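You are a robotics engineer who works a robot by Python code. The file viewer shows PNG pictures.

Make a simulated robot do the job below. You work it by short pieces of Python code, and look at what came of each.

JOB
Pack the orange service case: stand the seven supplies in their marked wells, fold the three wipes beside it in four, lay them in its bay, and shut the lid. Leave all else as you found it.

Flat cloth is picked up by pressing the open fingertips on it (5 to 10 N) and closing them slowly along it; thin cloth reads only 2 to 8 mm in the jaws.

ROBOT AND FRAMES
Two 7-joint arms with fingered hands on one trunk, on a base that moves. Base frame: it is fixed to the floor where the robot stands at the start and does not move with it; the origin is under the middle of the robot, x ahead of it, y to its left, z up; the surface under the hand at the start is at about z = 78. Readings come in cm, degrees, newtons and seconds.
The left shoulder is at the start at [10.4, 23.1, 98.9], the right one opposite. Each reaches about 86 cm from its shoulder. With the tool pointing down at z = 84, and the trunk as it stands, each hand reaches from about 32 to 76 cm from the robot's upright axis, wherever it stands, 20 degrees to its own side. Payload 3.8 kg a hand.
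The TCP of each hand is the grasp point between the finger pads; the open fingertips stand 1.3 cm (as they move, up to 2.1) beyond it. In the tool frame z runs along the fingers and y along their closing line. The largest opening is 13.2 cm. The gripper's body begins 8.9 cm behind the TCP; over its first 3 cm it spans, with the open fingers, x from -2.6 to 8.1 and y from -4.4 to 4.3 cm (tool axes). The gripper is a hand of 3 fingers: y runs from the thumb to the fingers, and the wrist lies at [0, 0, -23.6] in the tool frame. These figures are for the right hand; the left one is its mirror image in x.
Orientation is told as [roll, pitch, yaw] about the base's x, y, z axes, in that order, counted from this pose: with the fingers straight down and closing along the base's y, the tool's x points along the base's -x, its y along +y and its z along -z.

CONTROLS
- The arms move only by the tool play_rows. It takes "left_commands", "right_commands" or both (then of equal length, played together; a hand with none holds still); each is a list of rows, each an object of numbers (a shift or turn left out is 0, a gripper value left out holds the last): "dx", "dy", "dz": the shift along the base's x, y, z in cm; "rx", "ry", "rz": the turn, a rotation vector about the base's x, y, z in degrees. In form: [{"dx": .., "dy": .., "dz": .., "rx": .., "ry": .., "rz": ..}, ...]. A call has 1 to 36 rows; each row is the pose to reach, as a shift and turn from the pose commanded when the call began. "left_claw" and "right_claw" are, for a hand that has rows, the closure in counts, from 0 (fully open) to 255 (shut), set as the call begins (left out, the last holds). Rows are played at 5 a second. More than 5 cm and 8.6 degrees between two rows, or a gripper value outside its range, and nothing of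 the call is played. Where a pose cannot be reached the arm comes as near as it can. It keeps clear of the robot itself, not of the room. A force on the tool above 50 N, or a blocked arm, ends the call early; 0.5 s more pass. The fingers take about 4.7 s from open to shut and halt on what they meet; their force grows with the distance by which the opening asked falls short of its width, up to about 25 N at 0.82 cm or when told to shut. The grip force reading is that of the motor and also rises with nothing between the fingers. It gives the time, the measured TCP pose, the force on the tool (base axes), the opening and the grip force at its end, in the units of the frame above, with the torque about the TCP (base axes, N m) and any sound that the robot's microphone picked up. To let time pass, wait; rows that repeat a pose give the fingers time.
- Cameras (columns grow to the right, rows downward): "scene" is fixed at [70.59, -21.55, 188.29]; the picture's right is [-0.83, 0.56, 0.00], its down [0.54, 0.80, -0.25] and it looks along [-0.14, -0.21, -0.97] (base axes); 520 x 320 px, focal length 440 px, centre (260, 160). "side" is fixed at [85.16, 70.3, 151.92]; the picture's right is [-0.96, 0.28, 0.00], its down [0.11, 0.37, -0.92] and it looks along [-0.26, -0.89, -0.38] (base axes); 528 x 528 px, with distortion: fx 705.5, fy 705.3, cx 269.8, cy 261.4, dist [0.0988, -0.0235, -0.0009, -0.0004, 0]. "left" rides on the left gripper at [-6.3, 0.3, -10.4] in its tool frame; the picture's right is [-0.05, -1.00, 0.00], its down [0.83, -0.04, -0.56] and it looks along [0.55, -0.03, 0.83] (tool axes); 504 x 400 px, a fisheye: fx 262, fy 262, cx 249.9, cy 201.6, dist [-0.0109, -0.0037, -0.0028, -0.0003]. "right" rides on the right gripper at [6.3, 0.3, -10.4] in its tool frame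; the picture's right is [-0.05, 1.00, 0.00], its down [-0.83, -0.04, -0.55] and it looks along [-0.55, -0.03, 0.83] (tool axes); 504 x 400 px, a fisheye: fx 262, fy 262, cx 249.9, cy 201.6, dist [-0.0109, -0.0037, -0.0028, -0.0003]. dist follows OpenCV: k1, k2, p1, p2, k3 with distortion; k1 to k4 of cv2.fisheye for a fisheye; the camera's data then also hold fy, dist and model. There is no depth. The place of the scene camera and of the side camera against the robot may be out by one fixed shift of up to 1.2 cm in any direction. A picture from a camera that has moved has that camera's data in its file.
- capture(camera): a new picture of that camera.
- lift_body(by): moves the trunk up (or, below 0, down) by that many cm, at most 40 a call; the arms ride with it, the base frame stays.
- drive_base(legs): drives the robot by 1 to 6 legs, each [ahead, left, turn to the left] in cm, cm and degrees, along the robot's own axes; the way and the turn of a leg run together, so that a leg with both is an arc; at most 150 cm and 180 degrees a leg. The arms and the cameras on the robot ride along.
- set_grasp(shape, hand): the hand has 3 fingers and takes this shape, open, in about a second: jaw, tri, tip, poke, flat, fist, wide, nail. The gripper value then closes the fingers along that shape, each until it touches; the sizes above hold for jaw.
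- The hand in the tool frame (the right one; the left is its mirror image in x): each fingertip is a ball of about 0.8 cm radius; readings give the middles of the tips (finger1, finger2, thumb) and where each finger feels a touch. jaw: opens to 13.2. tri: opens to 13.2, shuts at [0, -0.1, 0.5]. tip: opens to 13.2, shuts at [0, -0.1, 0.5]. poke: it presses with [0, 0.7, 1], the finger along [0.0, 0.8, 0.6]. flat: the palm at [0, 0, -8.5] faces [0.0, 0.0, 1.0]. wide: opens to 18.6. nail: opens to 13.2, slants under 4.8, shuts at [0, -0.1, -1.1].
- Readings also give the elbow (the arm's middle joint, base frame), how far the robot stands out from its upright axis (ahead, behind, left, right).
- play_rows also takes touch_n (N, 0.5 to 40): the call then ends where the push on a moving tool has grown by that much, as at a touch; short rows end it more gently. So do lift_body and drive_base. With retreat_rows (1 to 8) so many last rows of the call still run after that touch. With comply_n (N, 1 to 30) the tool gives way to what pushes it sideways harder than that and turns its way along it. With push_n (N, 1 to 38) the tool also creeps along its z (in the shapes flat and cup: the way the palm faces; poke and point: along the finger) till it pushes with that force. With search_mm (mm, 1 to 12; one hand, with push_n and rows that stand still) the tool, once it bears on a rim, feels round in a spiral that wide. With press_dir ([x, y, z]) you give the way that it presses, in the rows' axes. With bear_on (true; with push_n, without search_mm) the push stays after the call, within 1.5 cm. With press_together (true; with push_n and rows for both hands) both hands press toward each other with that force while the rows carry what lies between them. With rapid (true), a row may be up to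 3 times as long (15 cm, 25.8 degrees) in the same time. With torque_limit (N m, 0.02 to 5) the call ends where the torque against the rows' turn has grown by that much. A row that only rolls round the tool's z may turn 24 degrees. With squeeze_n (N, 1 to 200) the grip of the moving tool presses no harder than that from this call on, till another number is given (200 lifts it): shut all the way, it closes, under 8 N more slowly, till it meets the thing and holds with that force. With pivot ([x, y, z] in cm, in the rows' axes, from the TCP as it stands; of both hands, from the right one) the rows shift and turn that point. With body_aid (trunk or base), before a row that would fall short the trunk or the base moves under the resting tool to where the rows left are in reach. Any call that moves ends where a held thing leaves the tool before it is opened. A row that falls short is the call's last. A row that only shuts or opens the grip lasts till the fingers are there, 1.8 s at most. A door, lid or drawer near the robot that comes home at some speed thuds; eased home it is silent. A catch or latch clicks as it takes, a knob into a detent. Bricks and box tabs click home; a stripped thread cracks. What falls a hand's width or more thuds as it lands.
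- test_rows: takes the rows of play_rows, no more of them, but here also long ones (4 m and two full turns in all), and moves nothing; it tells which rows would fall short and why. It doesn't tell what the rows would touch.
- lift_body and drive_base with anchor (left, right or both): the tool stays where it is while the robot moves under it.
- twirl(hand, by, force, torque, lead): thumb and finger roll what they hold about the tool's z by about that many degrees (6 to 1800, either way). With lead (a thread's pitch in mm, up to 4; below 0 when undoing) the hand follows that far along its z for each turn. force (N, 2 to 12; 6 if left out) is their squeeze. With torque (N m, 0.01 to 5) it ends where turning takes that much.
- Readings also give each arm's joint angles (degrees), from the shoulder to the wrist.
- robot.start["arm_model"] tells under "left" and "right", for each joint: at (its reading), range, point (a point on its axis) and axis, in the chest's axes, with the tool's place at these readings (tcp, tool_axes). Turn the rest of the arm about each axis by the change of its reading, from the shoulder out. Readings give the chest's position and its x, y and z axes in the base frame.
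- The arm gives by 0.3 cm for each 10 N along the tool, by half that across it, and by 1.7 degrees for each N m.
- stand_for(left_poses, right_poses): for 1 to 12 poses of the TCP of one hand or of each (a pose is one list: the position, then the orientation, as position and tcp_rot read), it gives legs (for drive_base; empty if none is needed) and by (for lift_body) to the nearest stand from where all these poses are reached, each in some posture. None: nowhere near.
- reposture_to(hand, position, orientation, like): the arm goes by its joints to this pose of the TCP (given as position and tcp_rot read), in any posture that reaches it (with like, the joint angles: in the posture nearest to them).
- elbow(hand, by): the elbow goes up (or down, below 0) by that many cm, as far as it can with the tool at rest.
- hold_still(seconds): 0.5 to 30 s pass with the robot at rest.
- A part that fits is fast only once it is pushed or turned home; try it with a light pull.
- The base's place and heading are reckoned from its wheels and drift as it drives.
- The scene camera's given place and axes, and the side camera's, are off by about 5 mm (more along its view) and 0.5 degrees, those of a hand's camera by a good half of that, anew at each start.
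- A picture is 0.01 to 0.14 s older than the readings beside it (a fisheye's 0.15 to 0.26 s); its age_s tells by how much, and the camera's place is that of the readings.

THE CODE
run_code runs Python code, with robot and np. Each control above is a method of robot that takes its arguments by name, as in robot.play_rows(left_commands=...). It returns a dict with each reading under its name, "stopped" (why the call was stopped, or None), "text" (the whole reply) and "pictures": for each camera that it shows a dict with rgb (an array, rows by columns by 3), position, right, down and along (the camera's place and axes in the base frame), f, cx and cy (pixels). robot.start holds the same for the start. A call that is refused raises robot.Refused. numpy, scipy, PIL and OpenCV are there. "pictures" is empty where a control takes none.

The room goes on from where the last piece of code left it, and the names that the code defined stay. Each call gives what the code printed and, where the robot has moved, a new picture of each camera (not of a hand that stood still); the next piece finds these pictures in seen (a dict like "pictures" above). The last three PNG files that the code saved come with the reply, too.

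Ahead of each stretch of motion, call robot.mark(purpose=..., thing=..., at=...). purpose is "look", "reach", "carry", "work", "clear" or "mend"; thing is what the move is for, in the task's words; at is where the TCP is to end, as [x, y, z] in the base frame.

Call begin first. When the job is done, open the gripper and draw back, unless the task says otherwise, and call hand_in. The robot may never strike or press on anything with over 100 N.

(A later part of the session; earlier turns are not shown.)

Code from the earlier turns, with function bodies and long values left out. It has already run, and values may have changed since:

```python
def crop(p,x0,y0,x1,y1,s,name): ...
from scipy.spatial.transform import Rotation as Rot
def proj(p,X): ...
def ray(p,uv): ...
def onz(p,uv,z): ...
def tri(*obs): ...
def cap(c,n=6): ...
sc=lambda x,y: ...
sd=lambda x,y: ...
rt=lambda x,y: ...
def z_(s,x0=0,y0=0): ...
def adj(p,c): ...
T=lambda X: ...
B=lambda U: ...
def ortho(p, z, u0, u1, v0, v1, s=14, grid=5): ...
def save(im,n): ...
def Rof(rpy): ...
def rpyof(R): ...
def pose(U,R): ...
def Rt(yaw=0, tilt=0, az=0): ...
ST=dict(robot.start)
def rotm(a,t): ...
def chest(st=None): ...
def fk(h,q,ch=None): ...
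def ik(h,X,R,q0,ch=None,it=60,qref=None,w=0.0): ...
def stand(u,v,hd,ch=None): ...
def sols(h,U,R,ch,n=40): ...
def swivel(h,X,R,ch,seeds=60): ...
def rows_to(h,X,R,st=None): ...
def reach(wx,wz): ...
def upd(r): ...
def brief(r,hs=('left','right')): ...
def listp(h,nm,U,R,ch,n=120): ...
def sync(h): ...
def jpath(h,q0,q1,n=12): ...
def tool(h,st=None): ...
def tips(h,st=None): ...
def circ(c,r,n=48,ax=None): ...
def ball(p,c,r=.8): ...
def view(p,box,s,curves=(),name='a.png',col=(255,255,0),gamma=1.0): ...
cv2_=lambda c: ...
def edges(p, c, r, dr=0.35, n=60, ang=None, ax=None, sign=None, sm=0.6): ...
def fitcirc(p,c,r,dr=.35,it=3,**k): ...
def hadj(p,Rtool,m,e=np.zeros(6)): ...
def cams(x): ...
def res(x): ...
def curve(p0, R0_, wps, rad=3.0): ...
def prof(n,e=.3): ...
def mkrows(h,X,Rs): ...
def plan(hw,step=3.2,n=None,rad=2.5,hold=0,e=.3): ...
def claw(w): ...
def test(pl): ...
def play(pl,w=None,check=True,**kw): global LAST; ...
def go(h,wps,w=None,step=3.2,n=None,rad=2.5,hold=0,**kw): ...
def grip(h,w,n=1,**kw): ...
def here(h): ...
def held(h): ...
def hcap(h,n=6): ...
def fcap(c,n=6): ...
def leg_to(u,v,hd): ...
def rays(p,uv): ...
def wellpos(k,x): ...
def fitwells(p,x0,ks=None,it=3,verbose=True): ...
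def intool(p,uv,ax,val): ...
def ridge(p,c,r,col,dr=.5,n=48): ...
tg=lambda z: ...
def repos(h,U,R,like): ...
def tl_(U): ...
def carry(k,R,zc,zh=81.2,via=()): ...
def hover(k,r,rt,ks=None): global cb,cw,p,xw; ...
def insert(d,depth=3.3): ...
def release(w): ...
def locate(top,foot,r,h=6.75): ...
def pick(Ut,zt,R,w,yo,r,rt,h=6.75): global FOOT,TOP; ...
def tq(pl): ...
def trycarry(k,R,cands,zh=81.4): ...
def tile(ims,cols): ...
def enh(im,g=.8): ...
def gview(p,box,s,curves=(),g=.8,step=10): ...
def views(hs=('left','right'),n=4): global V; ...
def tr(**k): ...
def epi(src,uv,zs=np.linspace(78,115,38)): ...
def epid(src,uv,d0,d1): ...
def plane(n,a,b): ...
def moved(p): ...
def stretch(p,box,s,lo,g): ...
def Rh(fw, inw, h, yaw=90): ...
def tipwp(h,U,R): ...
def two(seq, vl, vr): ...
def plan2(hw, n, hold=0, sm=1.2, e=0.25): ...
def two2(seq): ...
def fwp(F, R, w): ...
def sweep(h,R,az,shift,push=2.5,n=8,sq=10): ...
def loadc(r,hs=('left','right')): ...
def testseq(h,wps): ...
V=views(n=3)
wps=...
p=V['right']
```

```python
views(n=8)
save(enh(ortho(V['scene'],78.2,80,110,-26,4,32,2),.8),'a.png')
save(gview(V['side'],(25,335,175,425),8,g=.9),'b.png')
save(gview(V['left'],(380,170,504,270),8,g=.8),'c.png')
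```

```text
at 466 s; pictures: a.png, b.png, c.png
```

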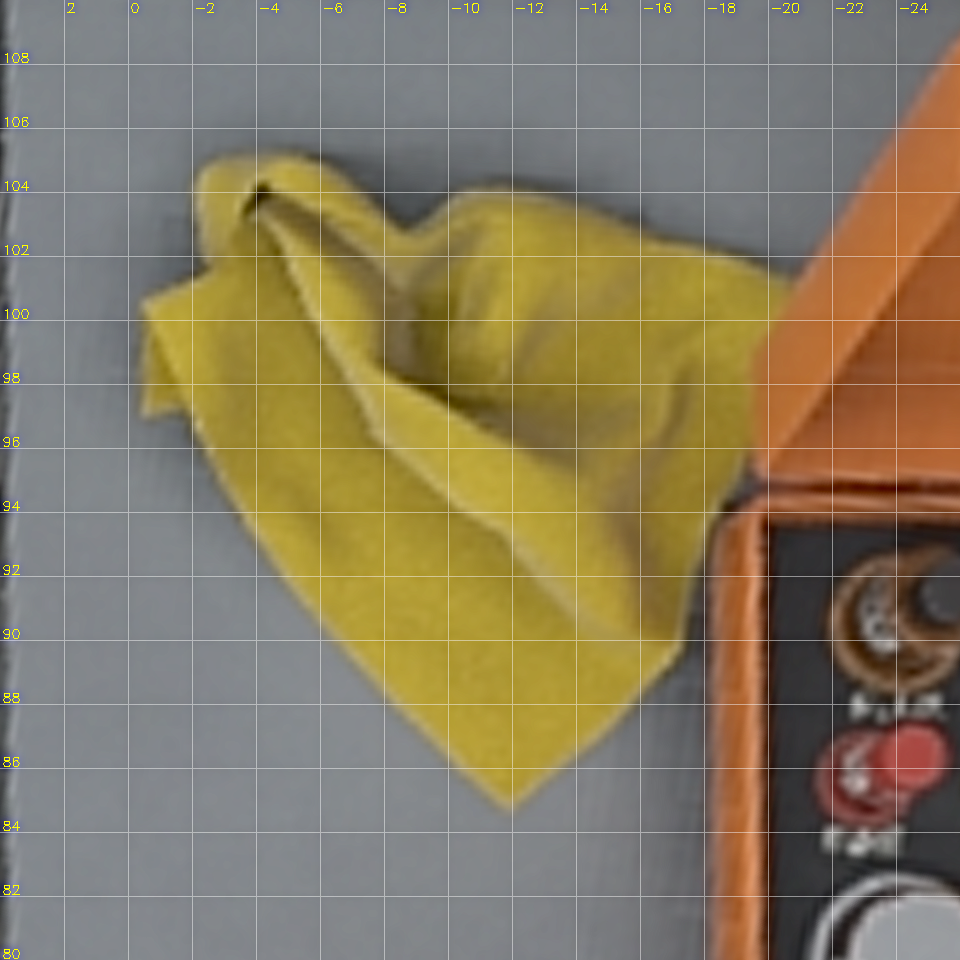

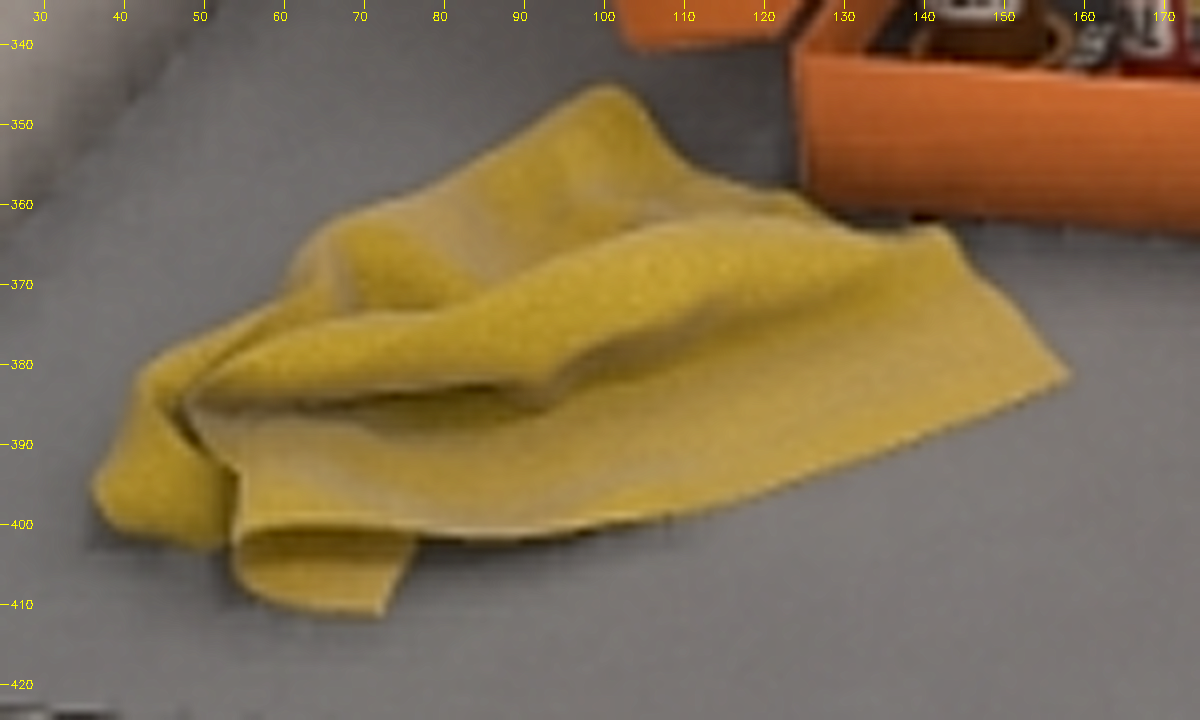

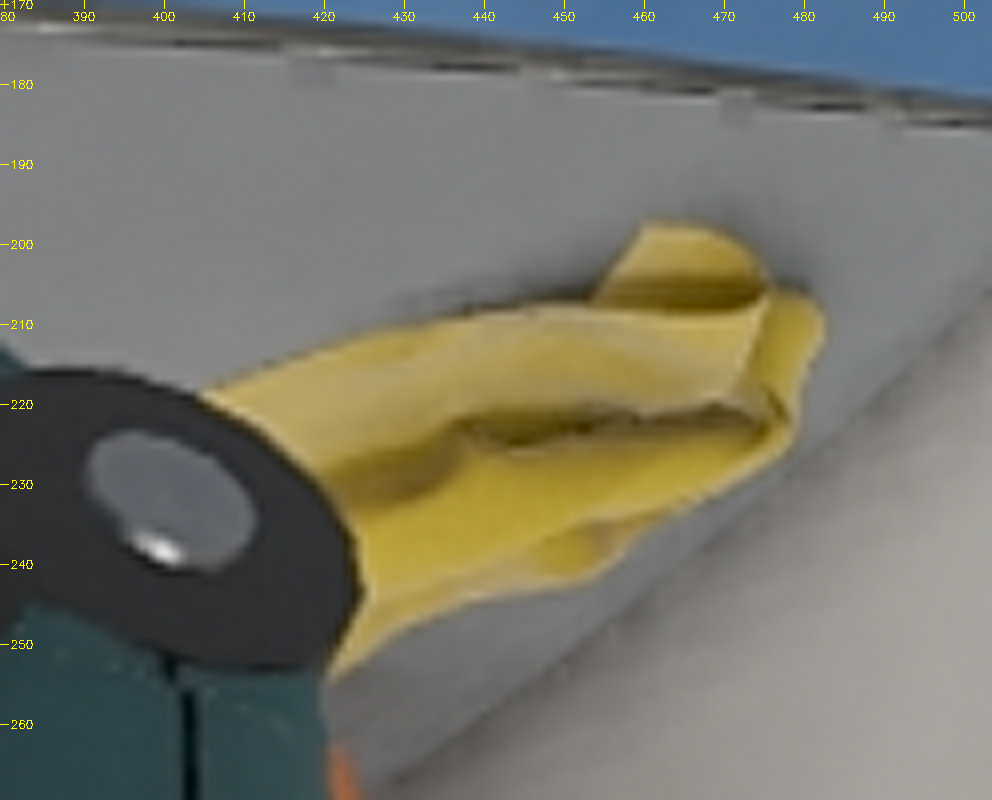

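```python
for lean,uu in ((0,89.2),(0,87),(4,89.2),(8,89.2)):
    R=Rt(90,lean,0)
    print(lean,uu,test(plan({'right':[((80,-25,92),Rt(90,6,0)),((uu-2,-12,86),R),((uu,-12,79.3),R)]})))
```

```text
right hand would fall short: row 17 (row 17: the arm is stretched; short by 0.7 cm and 0.0 degrees; the last pose is in reach with the trunk moved by -5.0 cm; with body_aid the robot looks for a place from which the rows are in reach)
right fingertips at the last pose, as now bent (base frame): [[73.6, -48.9, 78.7], [74.7, -46.7, 78.7], [77.5, -49.4, 78.9]]
0 89.2 False
0 87 True
4 89.2 True
8 89.2 True
at 466 s; pictures: scene, side
```

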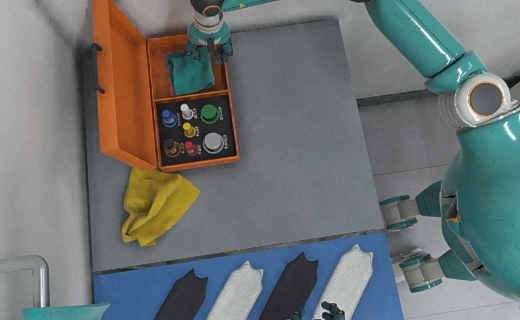

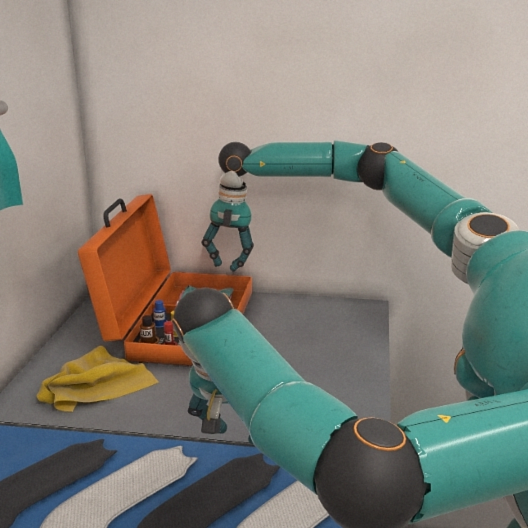

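```python
R=Rt(90,8,0)
wp=fwp((86.3,-11.9,82.5),R,3.4);print(wp[0])
robot.mark(purpose='reach',thing='yellow wipe',at=[float(x) for x in B(wp[0]+np.array([0,0,-3.6]))])
r=go('right',[((80,-28,92.5),Rt(90,7,0)),((86.5,-13,90),R),wp],w=3.4,n=15)
print(np.array([T(x) for x in tips('right')]).round(2))
views(('right',))
p=V['right']
save(gview(p,(40,60,400,340),3,g=.8,step=20),'a.png')
save(enh(ortho(p,78.0,80,96,-20,-4,50,1),.8),'b.png')
```

```text
[ 88.71 -11.9   83.34]
t 469.3 stopped: None {}
  right U [ 88.76 -11.96  83.28] rpyT [-8.4 -0.1 90.2] F [-0.2  0.2  0.1] w 3.48 g 0.0 q [113  52 -86  50 -83  77  30] elb [ 58. -24. 109.]
[[ 86.38 -13.19  82.36]
 [ 86.35 -10.73  82.41]
 [ 91.36 -11.94  83.26]]
at 469 s; pictures: scene, right, side, a.png, b.png
```

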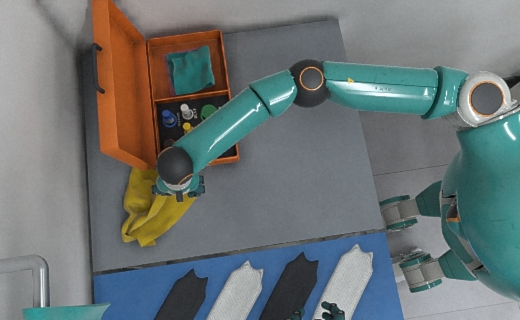

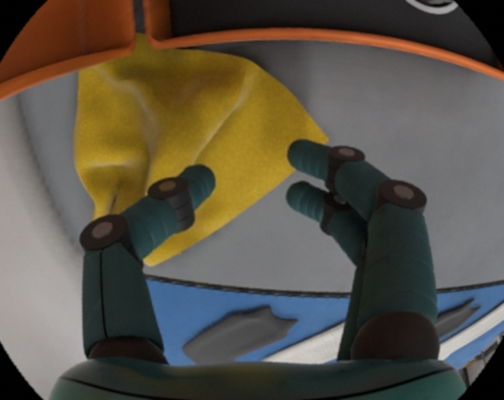

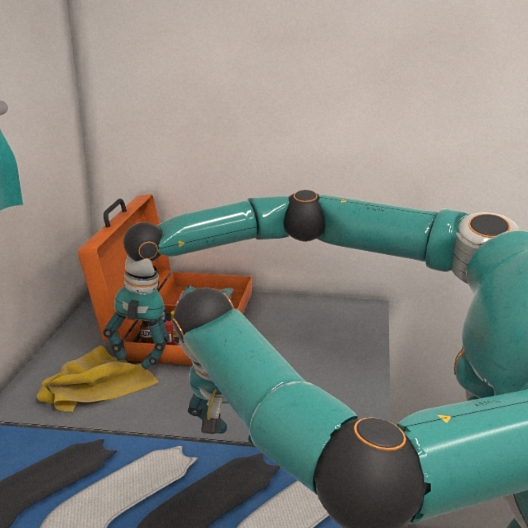

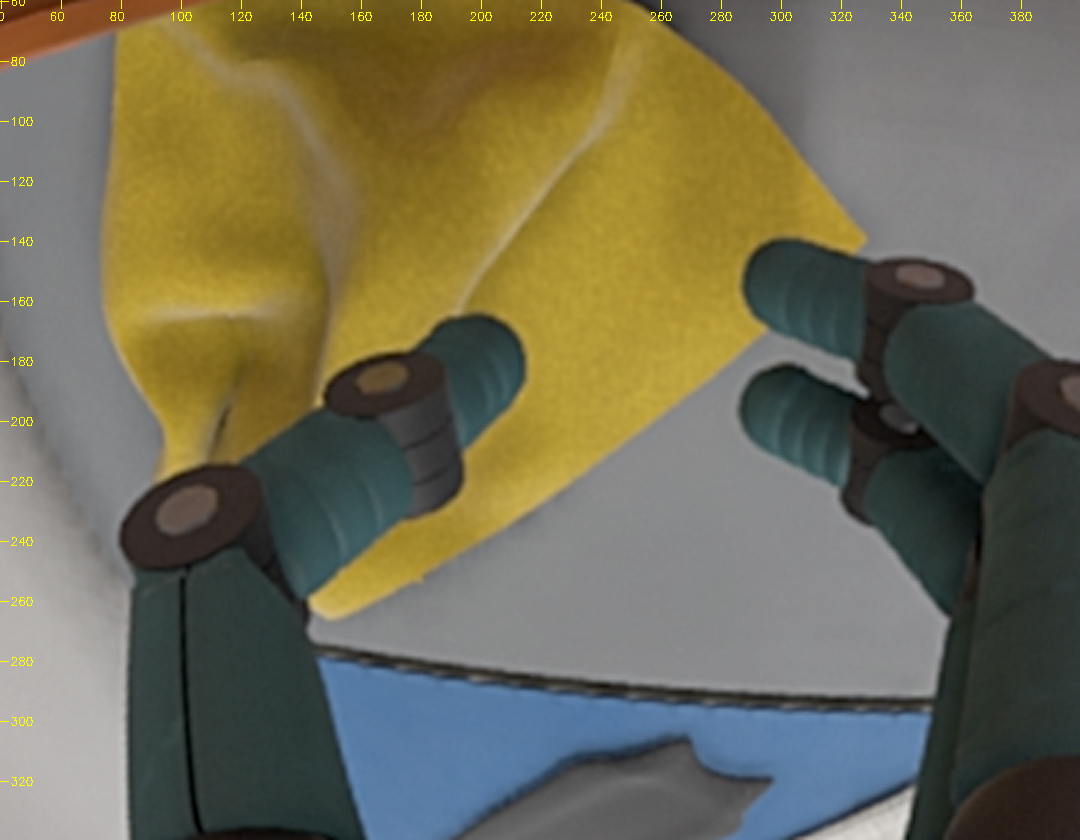

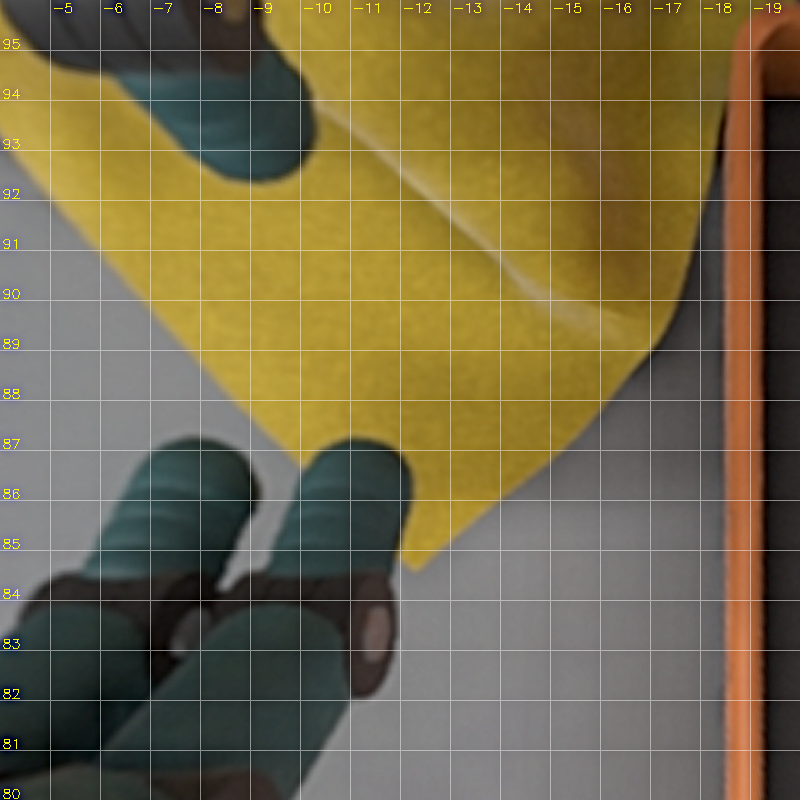

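```python
R=Rt(90,7,0)
wp=fwp((86.45,-12.3,79.5),R,3.4)
r=go('right',[wp],n=5)
TQ0={'right':np.array(r['right_wrist_torque']),'left':np.array(ST['left_wrist_torque'])}
p=here('right')
r=go('right',[(p+np.array([0,0,-1.3]),R)],n=4,touch_n=2)
print(np.array([T(x) for x in tips('right')]).round(2))
p=here('right')
robot.mark(purpose='work',thing='yellow wipe',at=[float(x) for x in B(p+np.array([-13,1.8,0]))])
s=prof(14,.3)
X=np.array([B(p+np.array([-13*a,1.8*min(1,a*1.6),-.04])) for a in s])
r=play({'right':(X,Rot.from_matrix([R]*len(X)))},check=False,push_n=3)
print(np.array([T(x) for x in tips('right')]).round(2))
views(('right',))
p=V['right']
save(gview(p,(40,20,400,340),3,g=.8,step=20),'a.png')
save(enh(ortho(V['scene'],78.2,66,106,-26,6,25,2),.8),'b.png')
save(gview(V['side'],(45,325,225,435),6,g=.9),'c.png')
```

```text
t 470.7 stopped: None {}
  right U [ 88.84 -12.24  80.24] rpyT [-7.4 -0.3 90.2] F [ 0.  -0.1  0.1] w 3.48 g 0.1 q [110  50 -86  46 -83  75  28] elb [ 58. -24. 108.]
t 472.0 stopped: stopped in row 4 (right hand): the force on the tool changed by as much as was asked; the commanded pose now lies on the row's line, as far along as the tool got {}
  right U [ 88.8  -12.23  79.58] rpyT [-7.3 -0.2 90.2] F [-0.1 -0.2  1. ] w 3.52 g 0.0 q [110  49 -86  46 -83  74  28] elb [ 58. -23. 107.]
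[[ 86.4  -13.45  78.7 ]
 [ 86.37 -10.99  78.76]
 [ 91.4  -12.21  79.51]]
t 475.3 stopped: None {}
  right U [ 76.08 -10.48  79.63] rpyT [-7.2 -0.2 90. ] F [ 3.9 -0.1  6.2] w 3.55 g 0.1 q [110  68 -88  93 -90  72  58] elb [ 54. -33. 110.]
[[ 73.54 -11.71  78.76]
 [ 73.38  -9.25  78.67]
 [ 78.68 -10.47  79.56]]
at 476 s; pictures: scene, right, side, a.png, b.png, c.png
```

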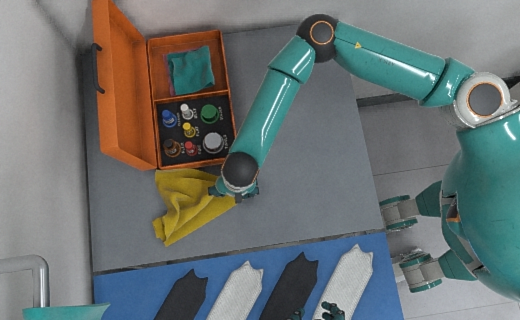

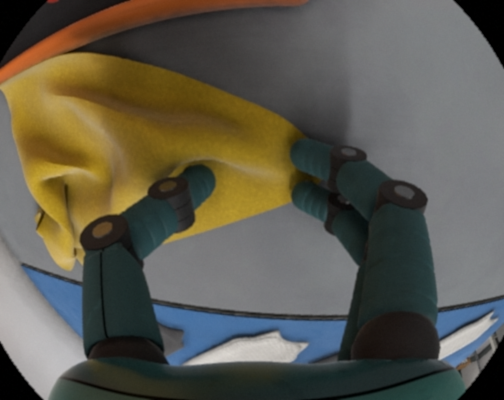

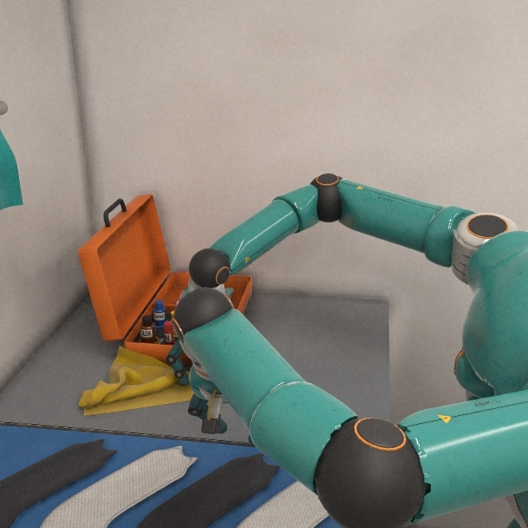

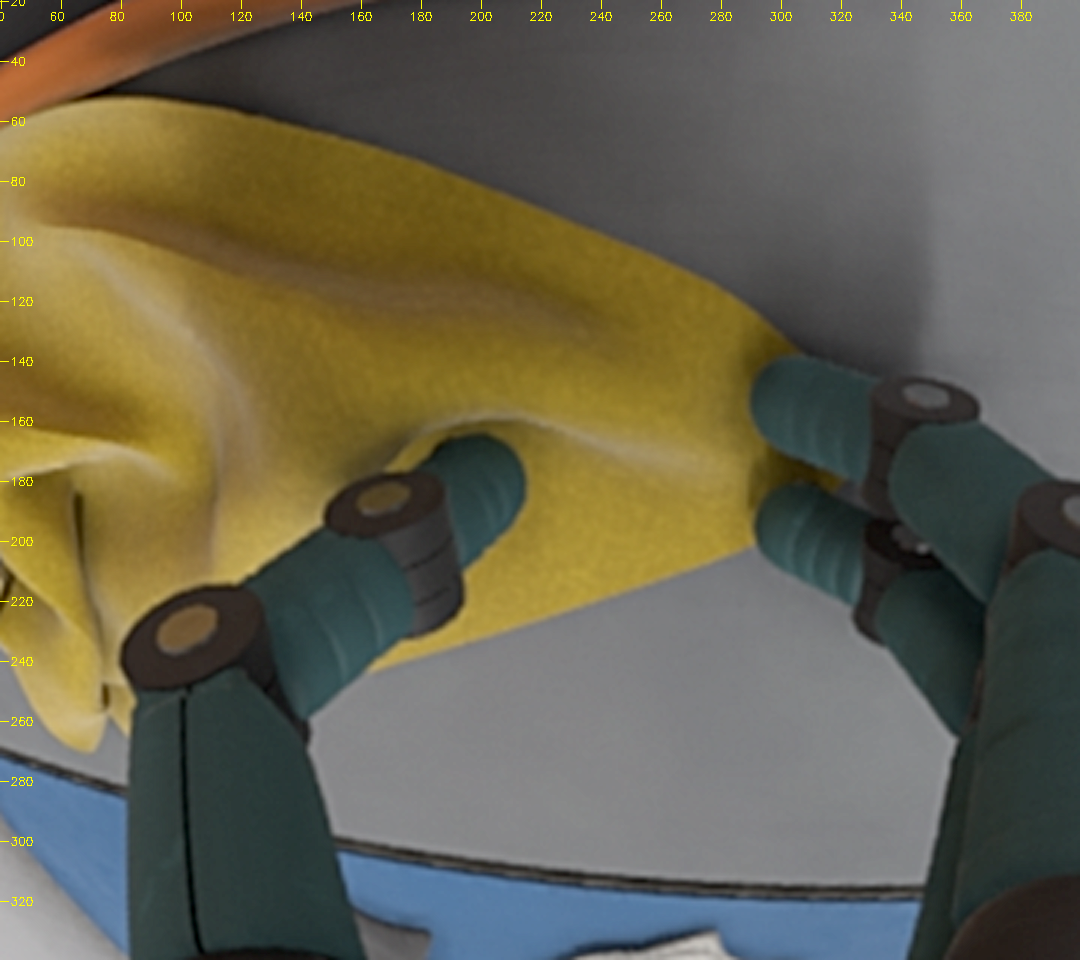

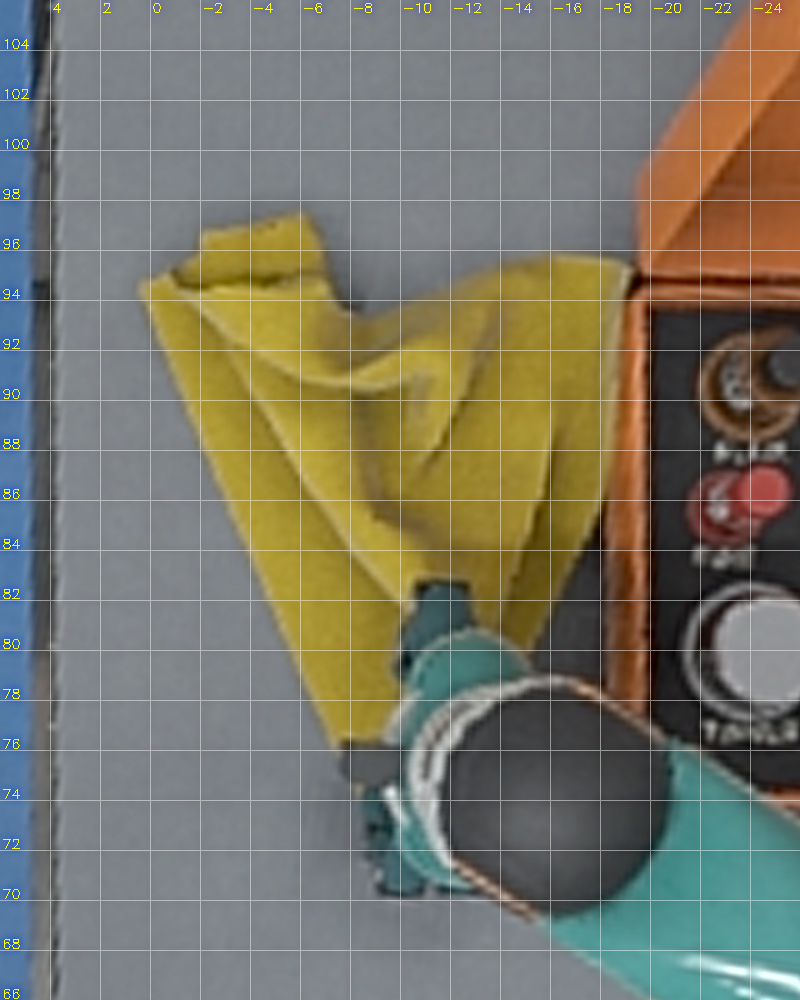

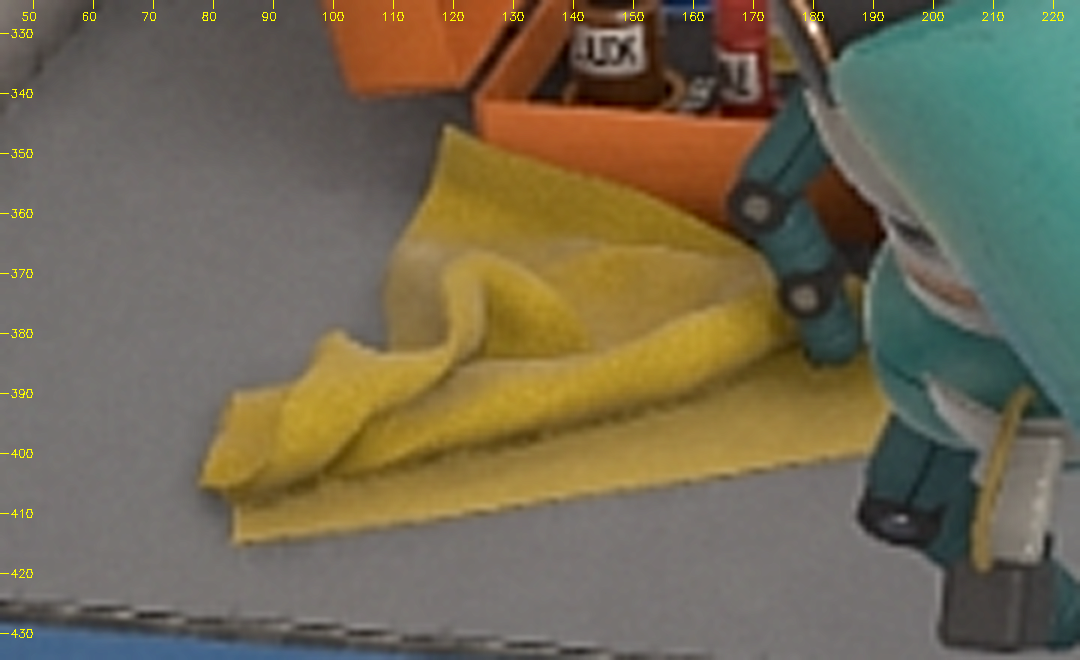

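```python
R=Rt(90,0.7,180)
F=np.array([T(x) for x in tips('right')])[:2].mean(0)
wp=fwp((F[0]+.15,F[1],78.86),R,3.5);print(wp[0])
robot.mark(purpose='reach',thing='yellow wipe',at=[float(x) for x in B(wp[0])])
r=go('right',[wp],n=4)
r=grip('right',3.4,n=3,push_n=4.5,bear_on=True)
loadc(r,('right',))
print(np.array([T(x) for x in tips('right')]).round(2))
```

```text
[ 76.16 -10.48  79.33]
t 476.9 stopped: None {}
  right U [ 76.06 -10.49  79.24] rpyT [ 0.9  0.2 90. ] F [ 1.8 -0.8  6.3] w 3.57 g 0.1 q [109  64 -87  83 -83  78  50] elb [ 56. -31. 109.]
t 477.9 stopped: None {}
  right U [ 75.97 -10.5   79.24] rpyT [ 1.   0.3 90. ] F [ 0.1 -0.4  4.4] w 3.57 g 0.0 q [109  64 -87  84 -83  78  50] elb [ 56. -31. 109.]
right load centre du,dv -1.4 0.3 4.4 [78.78 78.79 78.8 ]
[[ 73.43 -11.72  78.78]
 [ 73.32  -9.28  78.79]
 [ 78.54 -10.49  78.8 ]]
at 478 s; pictures: scene, right, side
```

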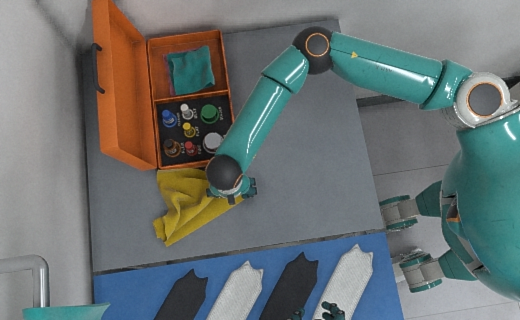

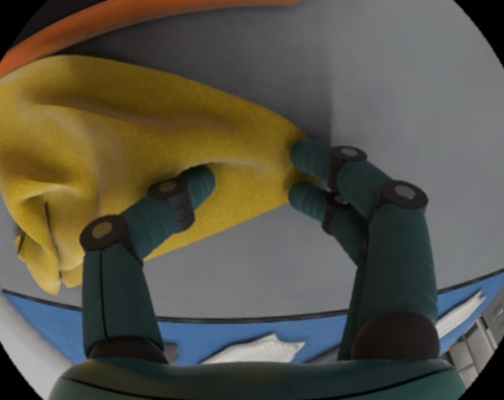

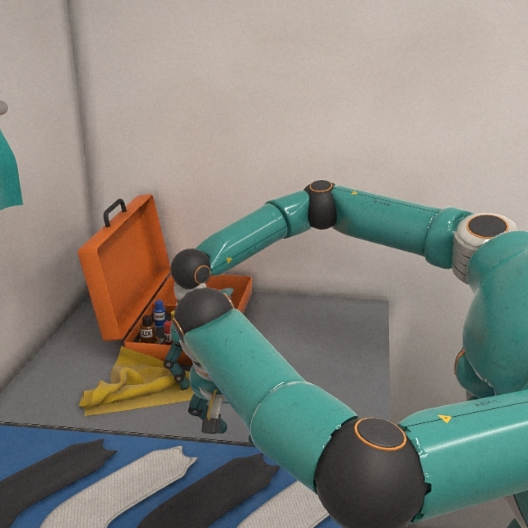

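```python
R=Rt(90,1.0,180);p=here('right')
X=np.array([B(p)]*8)
r=play({'right':(X,Rot.from_matrix([R]*8))},{'right':0},check=False,push_n=4.5,squeeze_n=13)
print(np.array([T(x) for x in tips('right')]).round(2))
views(('right',))
p=V['right']
save(gview(p,(130,80,380,280),4,g=.8,step=20),'a.png')
```

```text
t 480.1 stopped: None {}
  right U [ 75.9  -10.48  79.18] rpyT [ 1.  -0.1 89.9] F [-1.9 -0.8  4.5] w 0.01 g 13.0 q [109  64 -87  84 -82  77  50] elb [ 56. -31. 109.]
[[ 75.64 -11.7   78.7 ]
 [ 75.73  -9.25  78.75]
 [ 77.1  -10.48  78.83]]
at 480 s; pictures: scene, right, side, a.png
```

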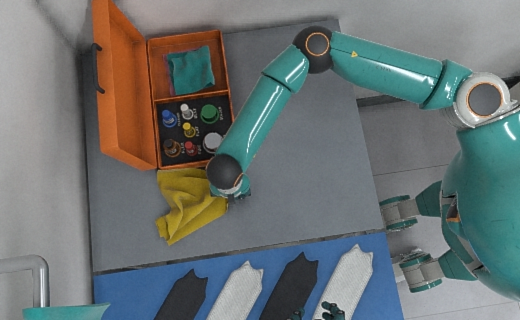

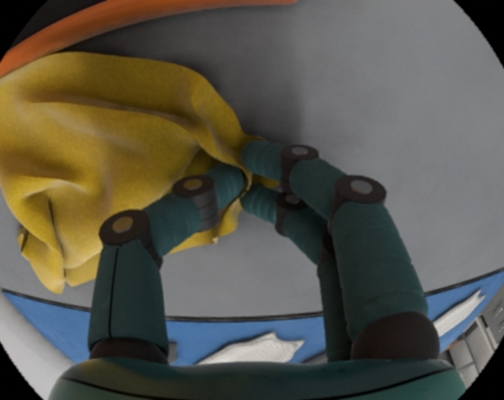

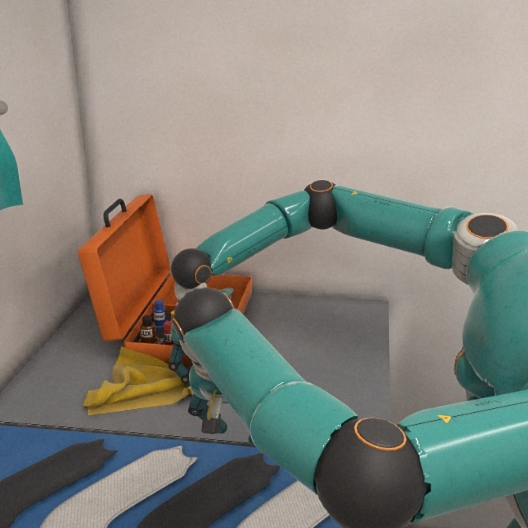

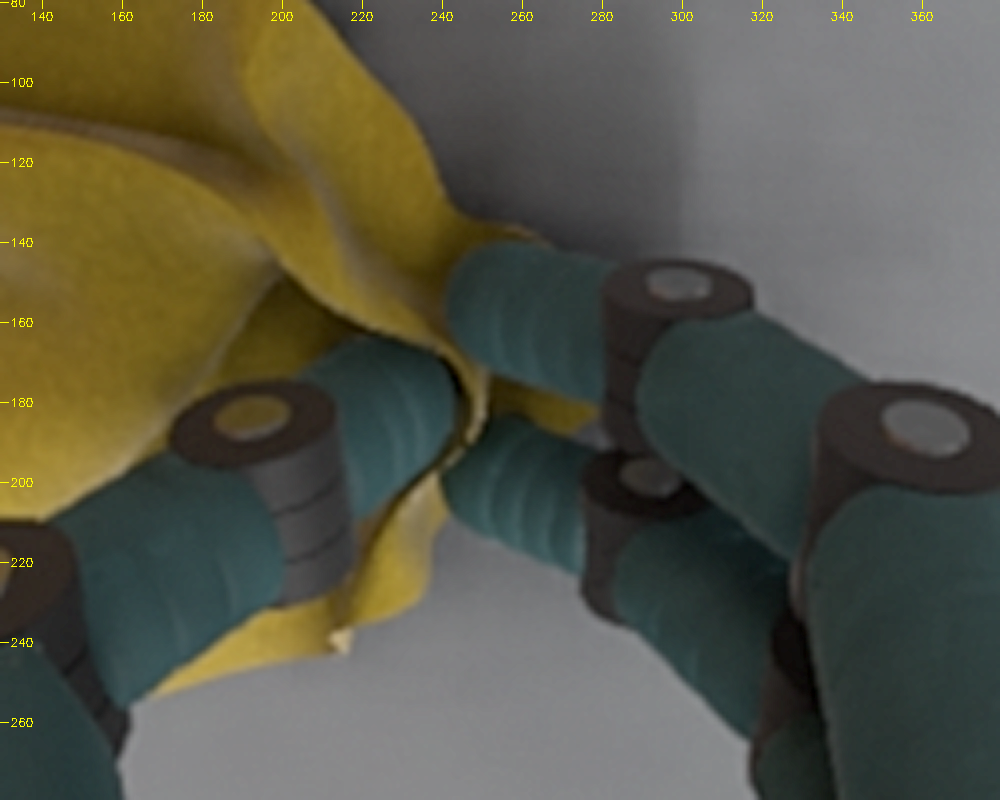

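```python
wps=[((75,-10.5,82.5),Rt(90,3,180)),((62,-11,83),Rt(92,8,170)),((51.5,-14,83),Rt(102,14,150)),((50,-22,83),Rt(115,16,135))]
robot.mark(purpose='carry',thing='yellow wipe',at=[float(x) for x in B(wps[-1][0])])
r=go('right',wps,n=20,rad=3)
print(np.array([T(x) for x in tips('right')]).round(2))
views()
save(tile([gview(V['right'],(0,20,400,340),2,g=.8,step=20),gview(V['left'],(160,160,400,320),4,g=.8,step=20)],2),'a.png')
save(enh(ortho(V['scene'],78.2,44,84,-30,6,25,2),.8),'b.png')
```

```text
t 484.5 stopped: None {}
  right U [ 50.1  -22.02  82.99] rpyT [  5.3 -15.  114.2] F [-0.2  0.   0. ] w 0.0 g 13.1 q [100 113 -85 134 -69  68  20] elb [ 35. -47. 116.]
[[ 50.41 -23.02  82.21]
 [ 49.44 -20.89  82.85]
 [ 50.96 -21.52  82.63]]
at 485 s; pictures: scene, right, side, a.png, b.png
```

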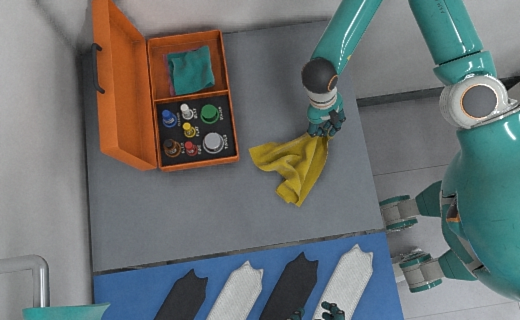

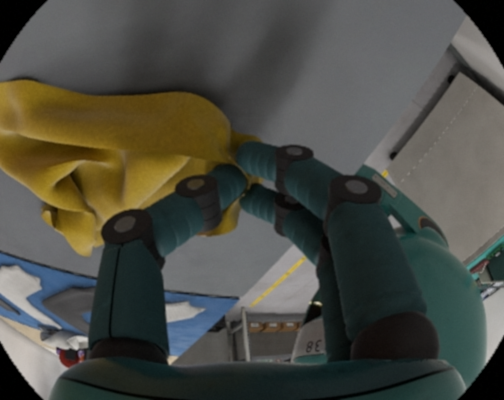

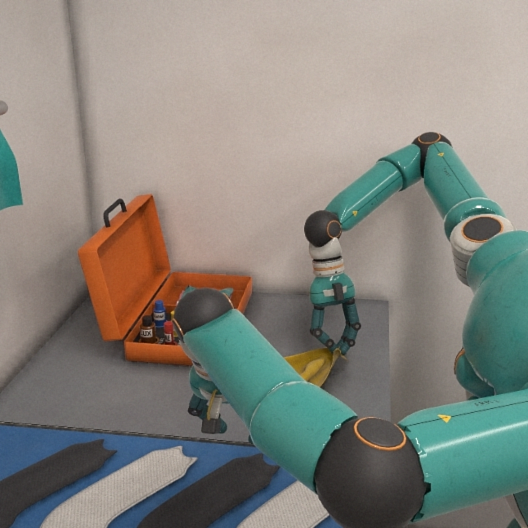

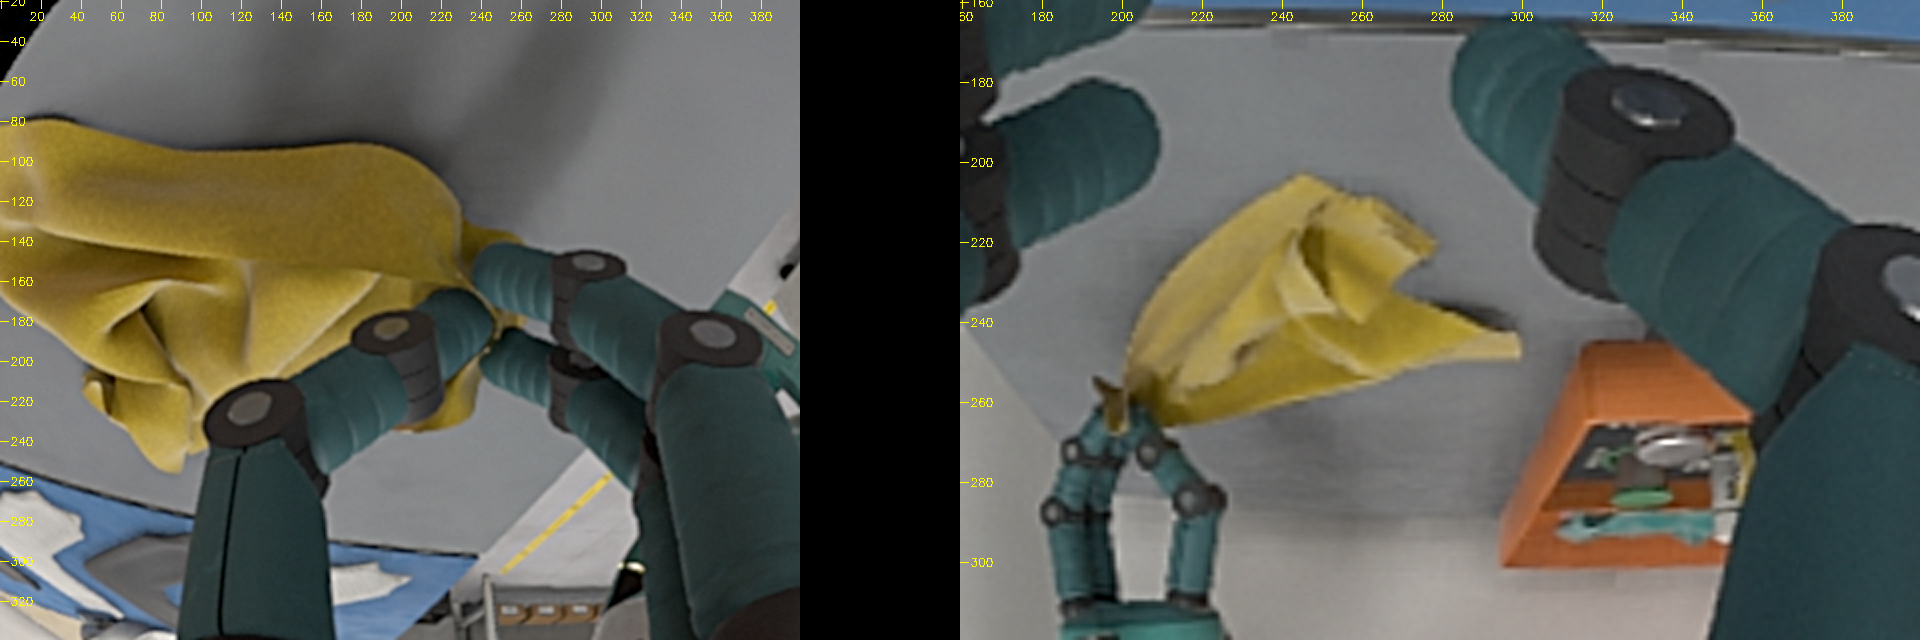

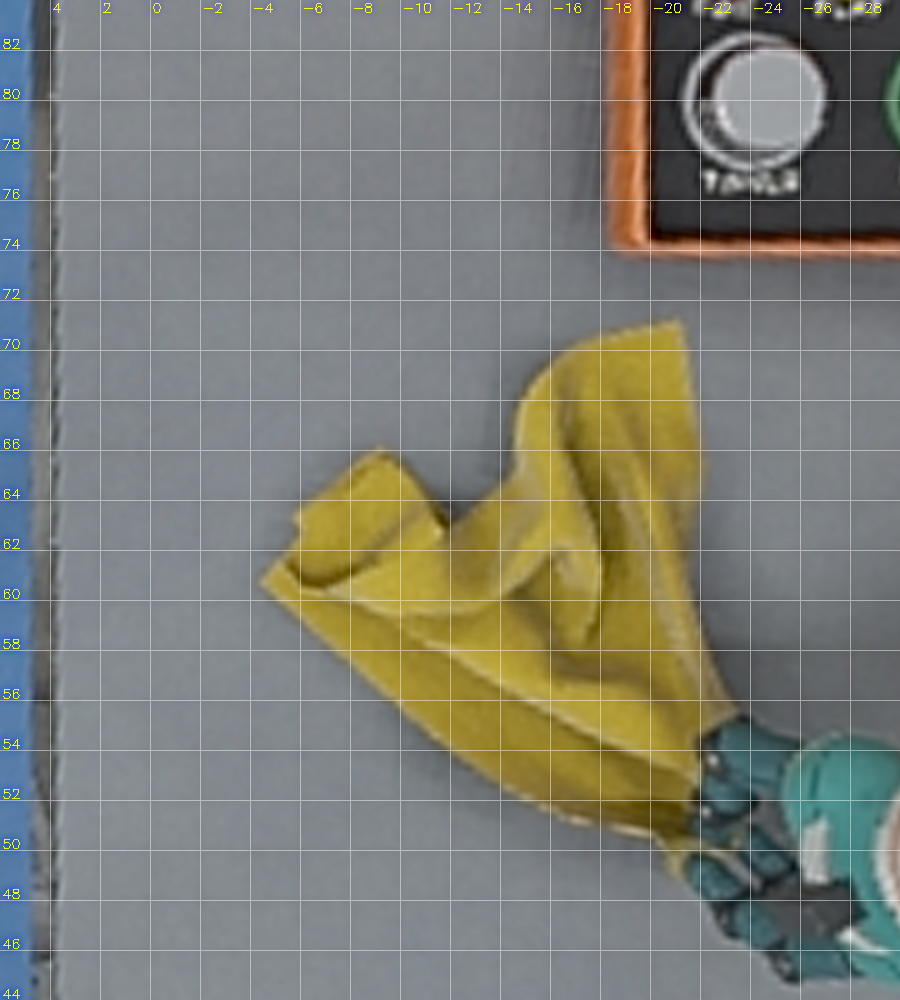

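```python
R=Rt(50,18,-40)
wp=fwp((58.6,-6.0,82.6),R,3.4);print(wp[0])
robot.mark(purpose='reach',thing='yellow wipe',at=[float(x) for x in B(wp[0]+np.array([.7,-.8,-3.8]))])
r=go('left',[((61,2,90),Rt(62,20,-65)),wp],n=13)
print(np.array([T(x) for x in tips('left')]).round(2))
views(('left',))
p=V['left']
save(gview(p,(60,20,440,340),3,g=.8,step=20),'a.png')
save(enh(ortho(p,78.0,52,68,-16,0,50,1),.8),'b.png')
```

```text
[60.3  -7.43 83.85]
t 487.5 stopped: None {}
  left U [60.37 -7.51 83.79] rpyT [-17.9   0.4  49.8] F [-0.4  0.1  0.3] w 3.41 g 0.0 q [125  19 -85  92 -98  69  55] elb [ 53.  27. 111.]
[[59.42 -5.18 82.58]
 [57.89 -6.98 82.56]
 [62.32 -9.21 84.21]]
at 488 s; pictures: scene, left, side, a.png, b.png
```

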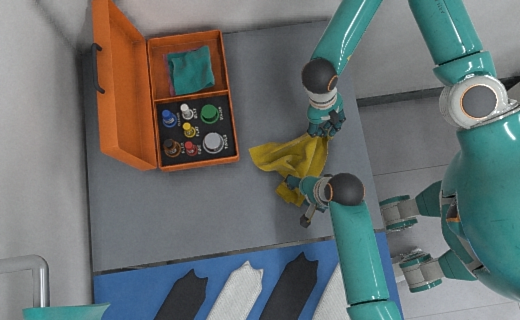

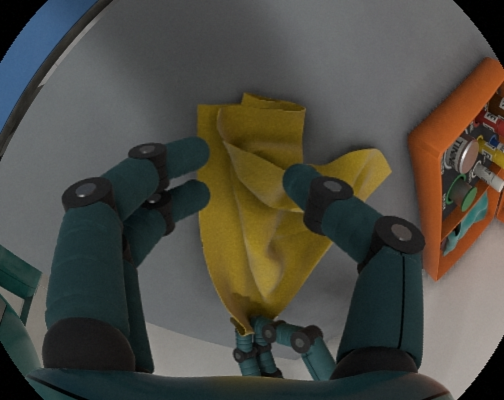

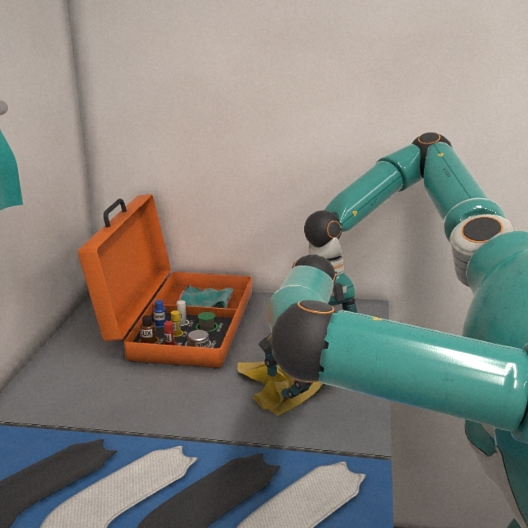

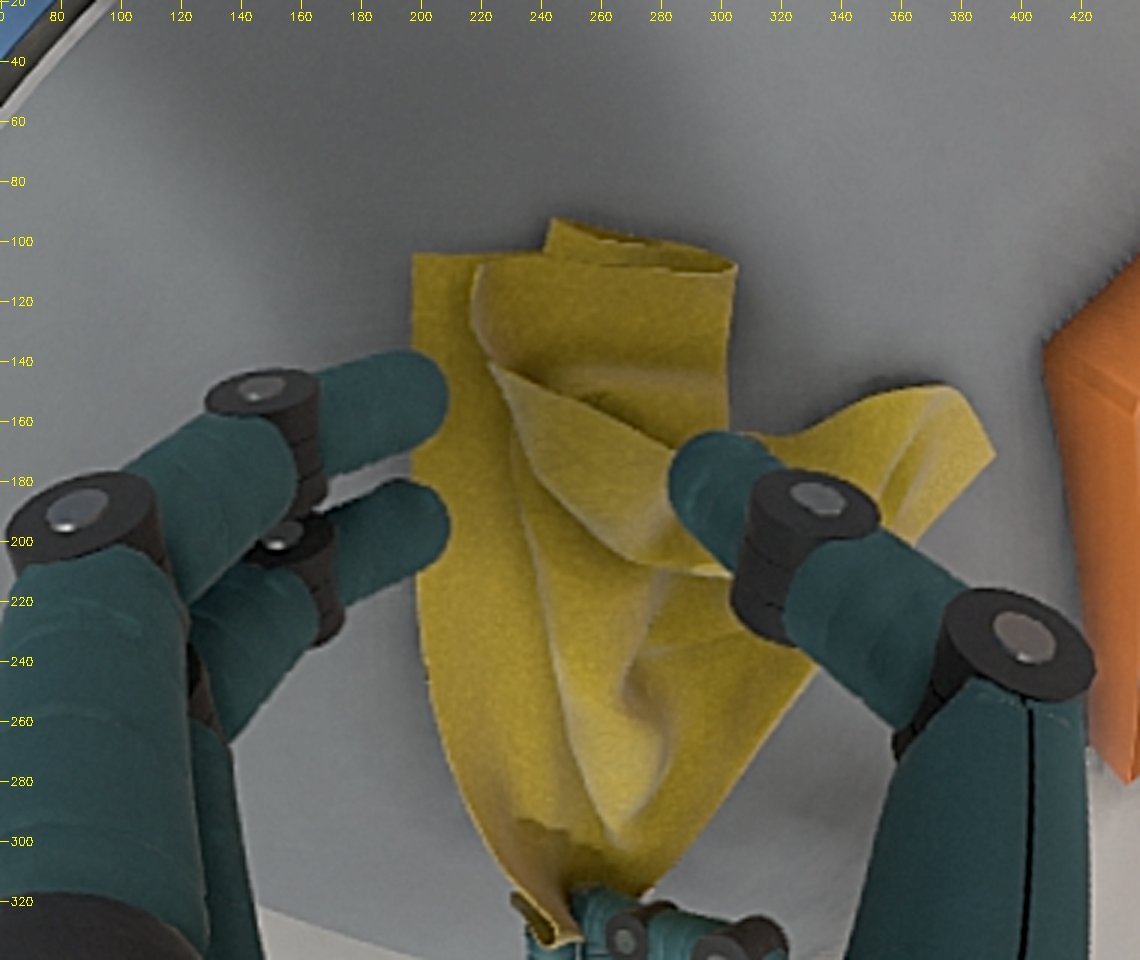

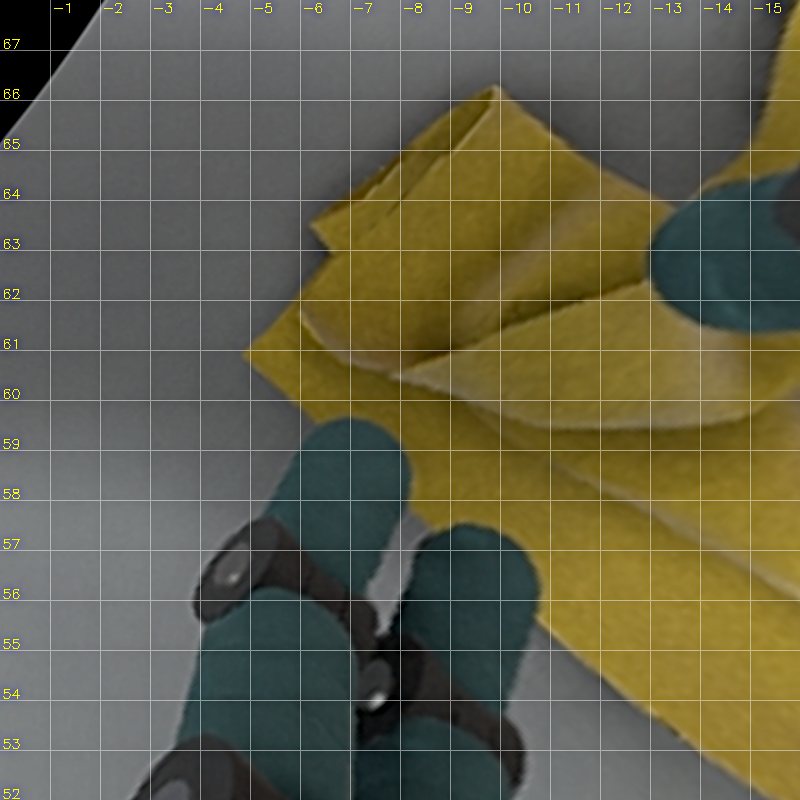

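```python
R=Rt(48,20,-42)
r=go('left',[fwp((59.1,-6.45,80.2),R,3.4),fwp((59.7,-7.0,79.35),R,3.4)],n=5,rad=.5)
TQ0['left']=np.array(r['left_wrist_torque'])
p=here('left')
r=go('left',[(p+np.array([0,0,-1.2]),R)],n=4,touch_n=2)
tp=np.array([T(x) for x in tips('left')]);print(tp.round(2))
F0=tp[:2].mean(0);A0=np.array([50.3,-21.8]);d=F0[:2]-A0;r0=np.linalg.norm(d);a0=np.degrees(np.arctan2(d[1],d[0]));print(r0,a0)
s=prof(12,.3);W=[]
for a in s:
    az=a0+(87-a0)*a;rr=r0+.3*a;y=48+(86-48)*a
    W.append(fwp((A0[0]+rr*np.cos(np.radians(az)),A0[1]+rr*np.sin(np.radians(az)),F0[2]-.03),Rt(y,20-4*a,y-90),3.4))
robot.mark(purpose='work',thing='yellow wipe',at=[float(x) for x in B(W[-1][0])])
r=play({'left':(np.array([B(w[0]) for w in W]),Rot.from_matrix([w[1] for w in W]))},push_n=3,press_dir=[0,0,-1])
print(np.array([T(x) for x in tips('left')]).round(2))
views()
p=V['left']
save(gview(p,(60,20,440,340),3,g=.8,step=20),'a.png')
save(enh(ortho(V['scene'],78.2,44,76,-30,6,25,2),.8),'b.png')
```

```text
t 488.8 stopped: None {}
  left U [61.38 -8.46 80.6 ] rpyT [-20.    0.   48.1] F [-0.3  0.2  0.4] w 3.41 g 0.0 q [ 122   17  -87   90 -103   65   54] elb [ 53.  26. 109.]
t 490.1 stopped: stopped in row 4 (left hand): the force on the tool changed by as much as was asked; the commanded pose now lies on the row's line, as far along as the tool got {}
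  left U [61.37 -8.41 80.04] rpyT [-19.9   0.   48.1] F [-0.3  0.4  0.9] w 3.4 g 0.0 q [ 122   17  -87   89 -103   65   54] elb [ 53.  26. 109.]
[[ 60.53  -6.08  78.76]
 [ 58.94  -7.84  78.72]
 [ 63.25 -10.16  80.55]]
17.587552782470247 57.56564111864303
t 492.9 stopped: None {}
  left U [53.62 -4.15 80.02] rpyT [-16.1   0.1  86.1] F [ 1.5 -0.4  3. ] w 3.44 g 0.1 q [ 123   15  -87  104 -105   81  106] elb [ 53.  25. 109.]
[[51.31 -2.79 78.8 ]
 [51.13 -5.19 78.9 ]
 [56.21 -4.37 80.35]]
at 493 s; pictures: scene, left, side, a.png, b.png
```

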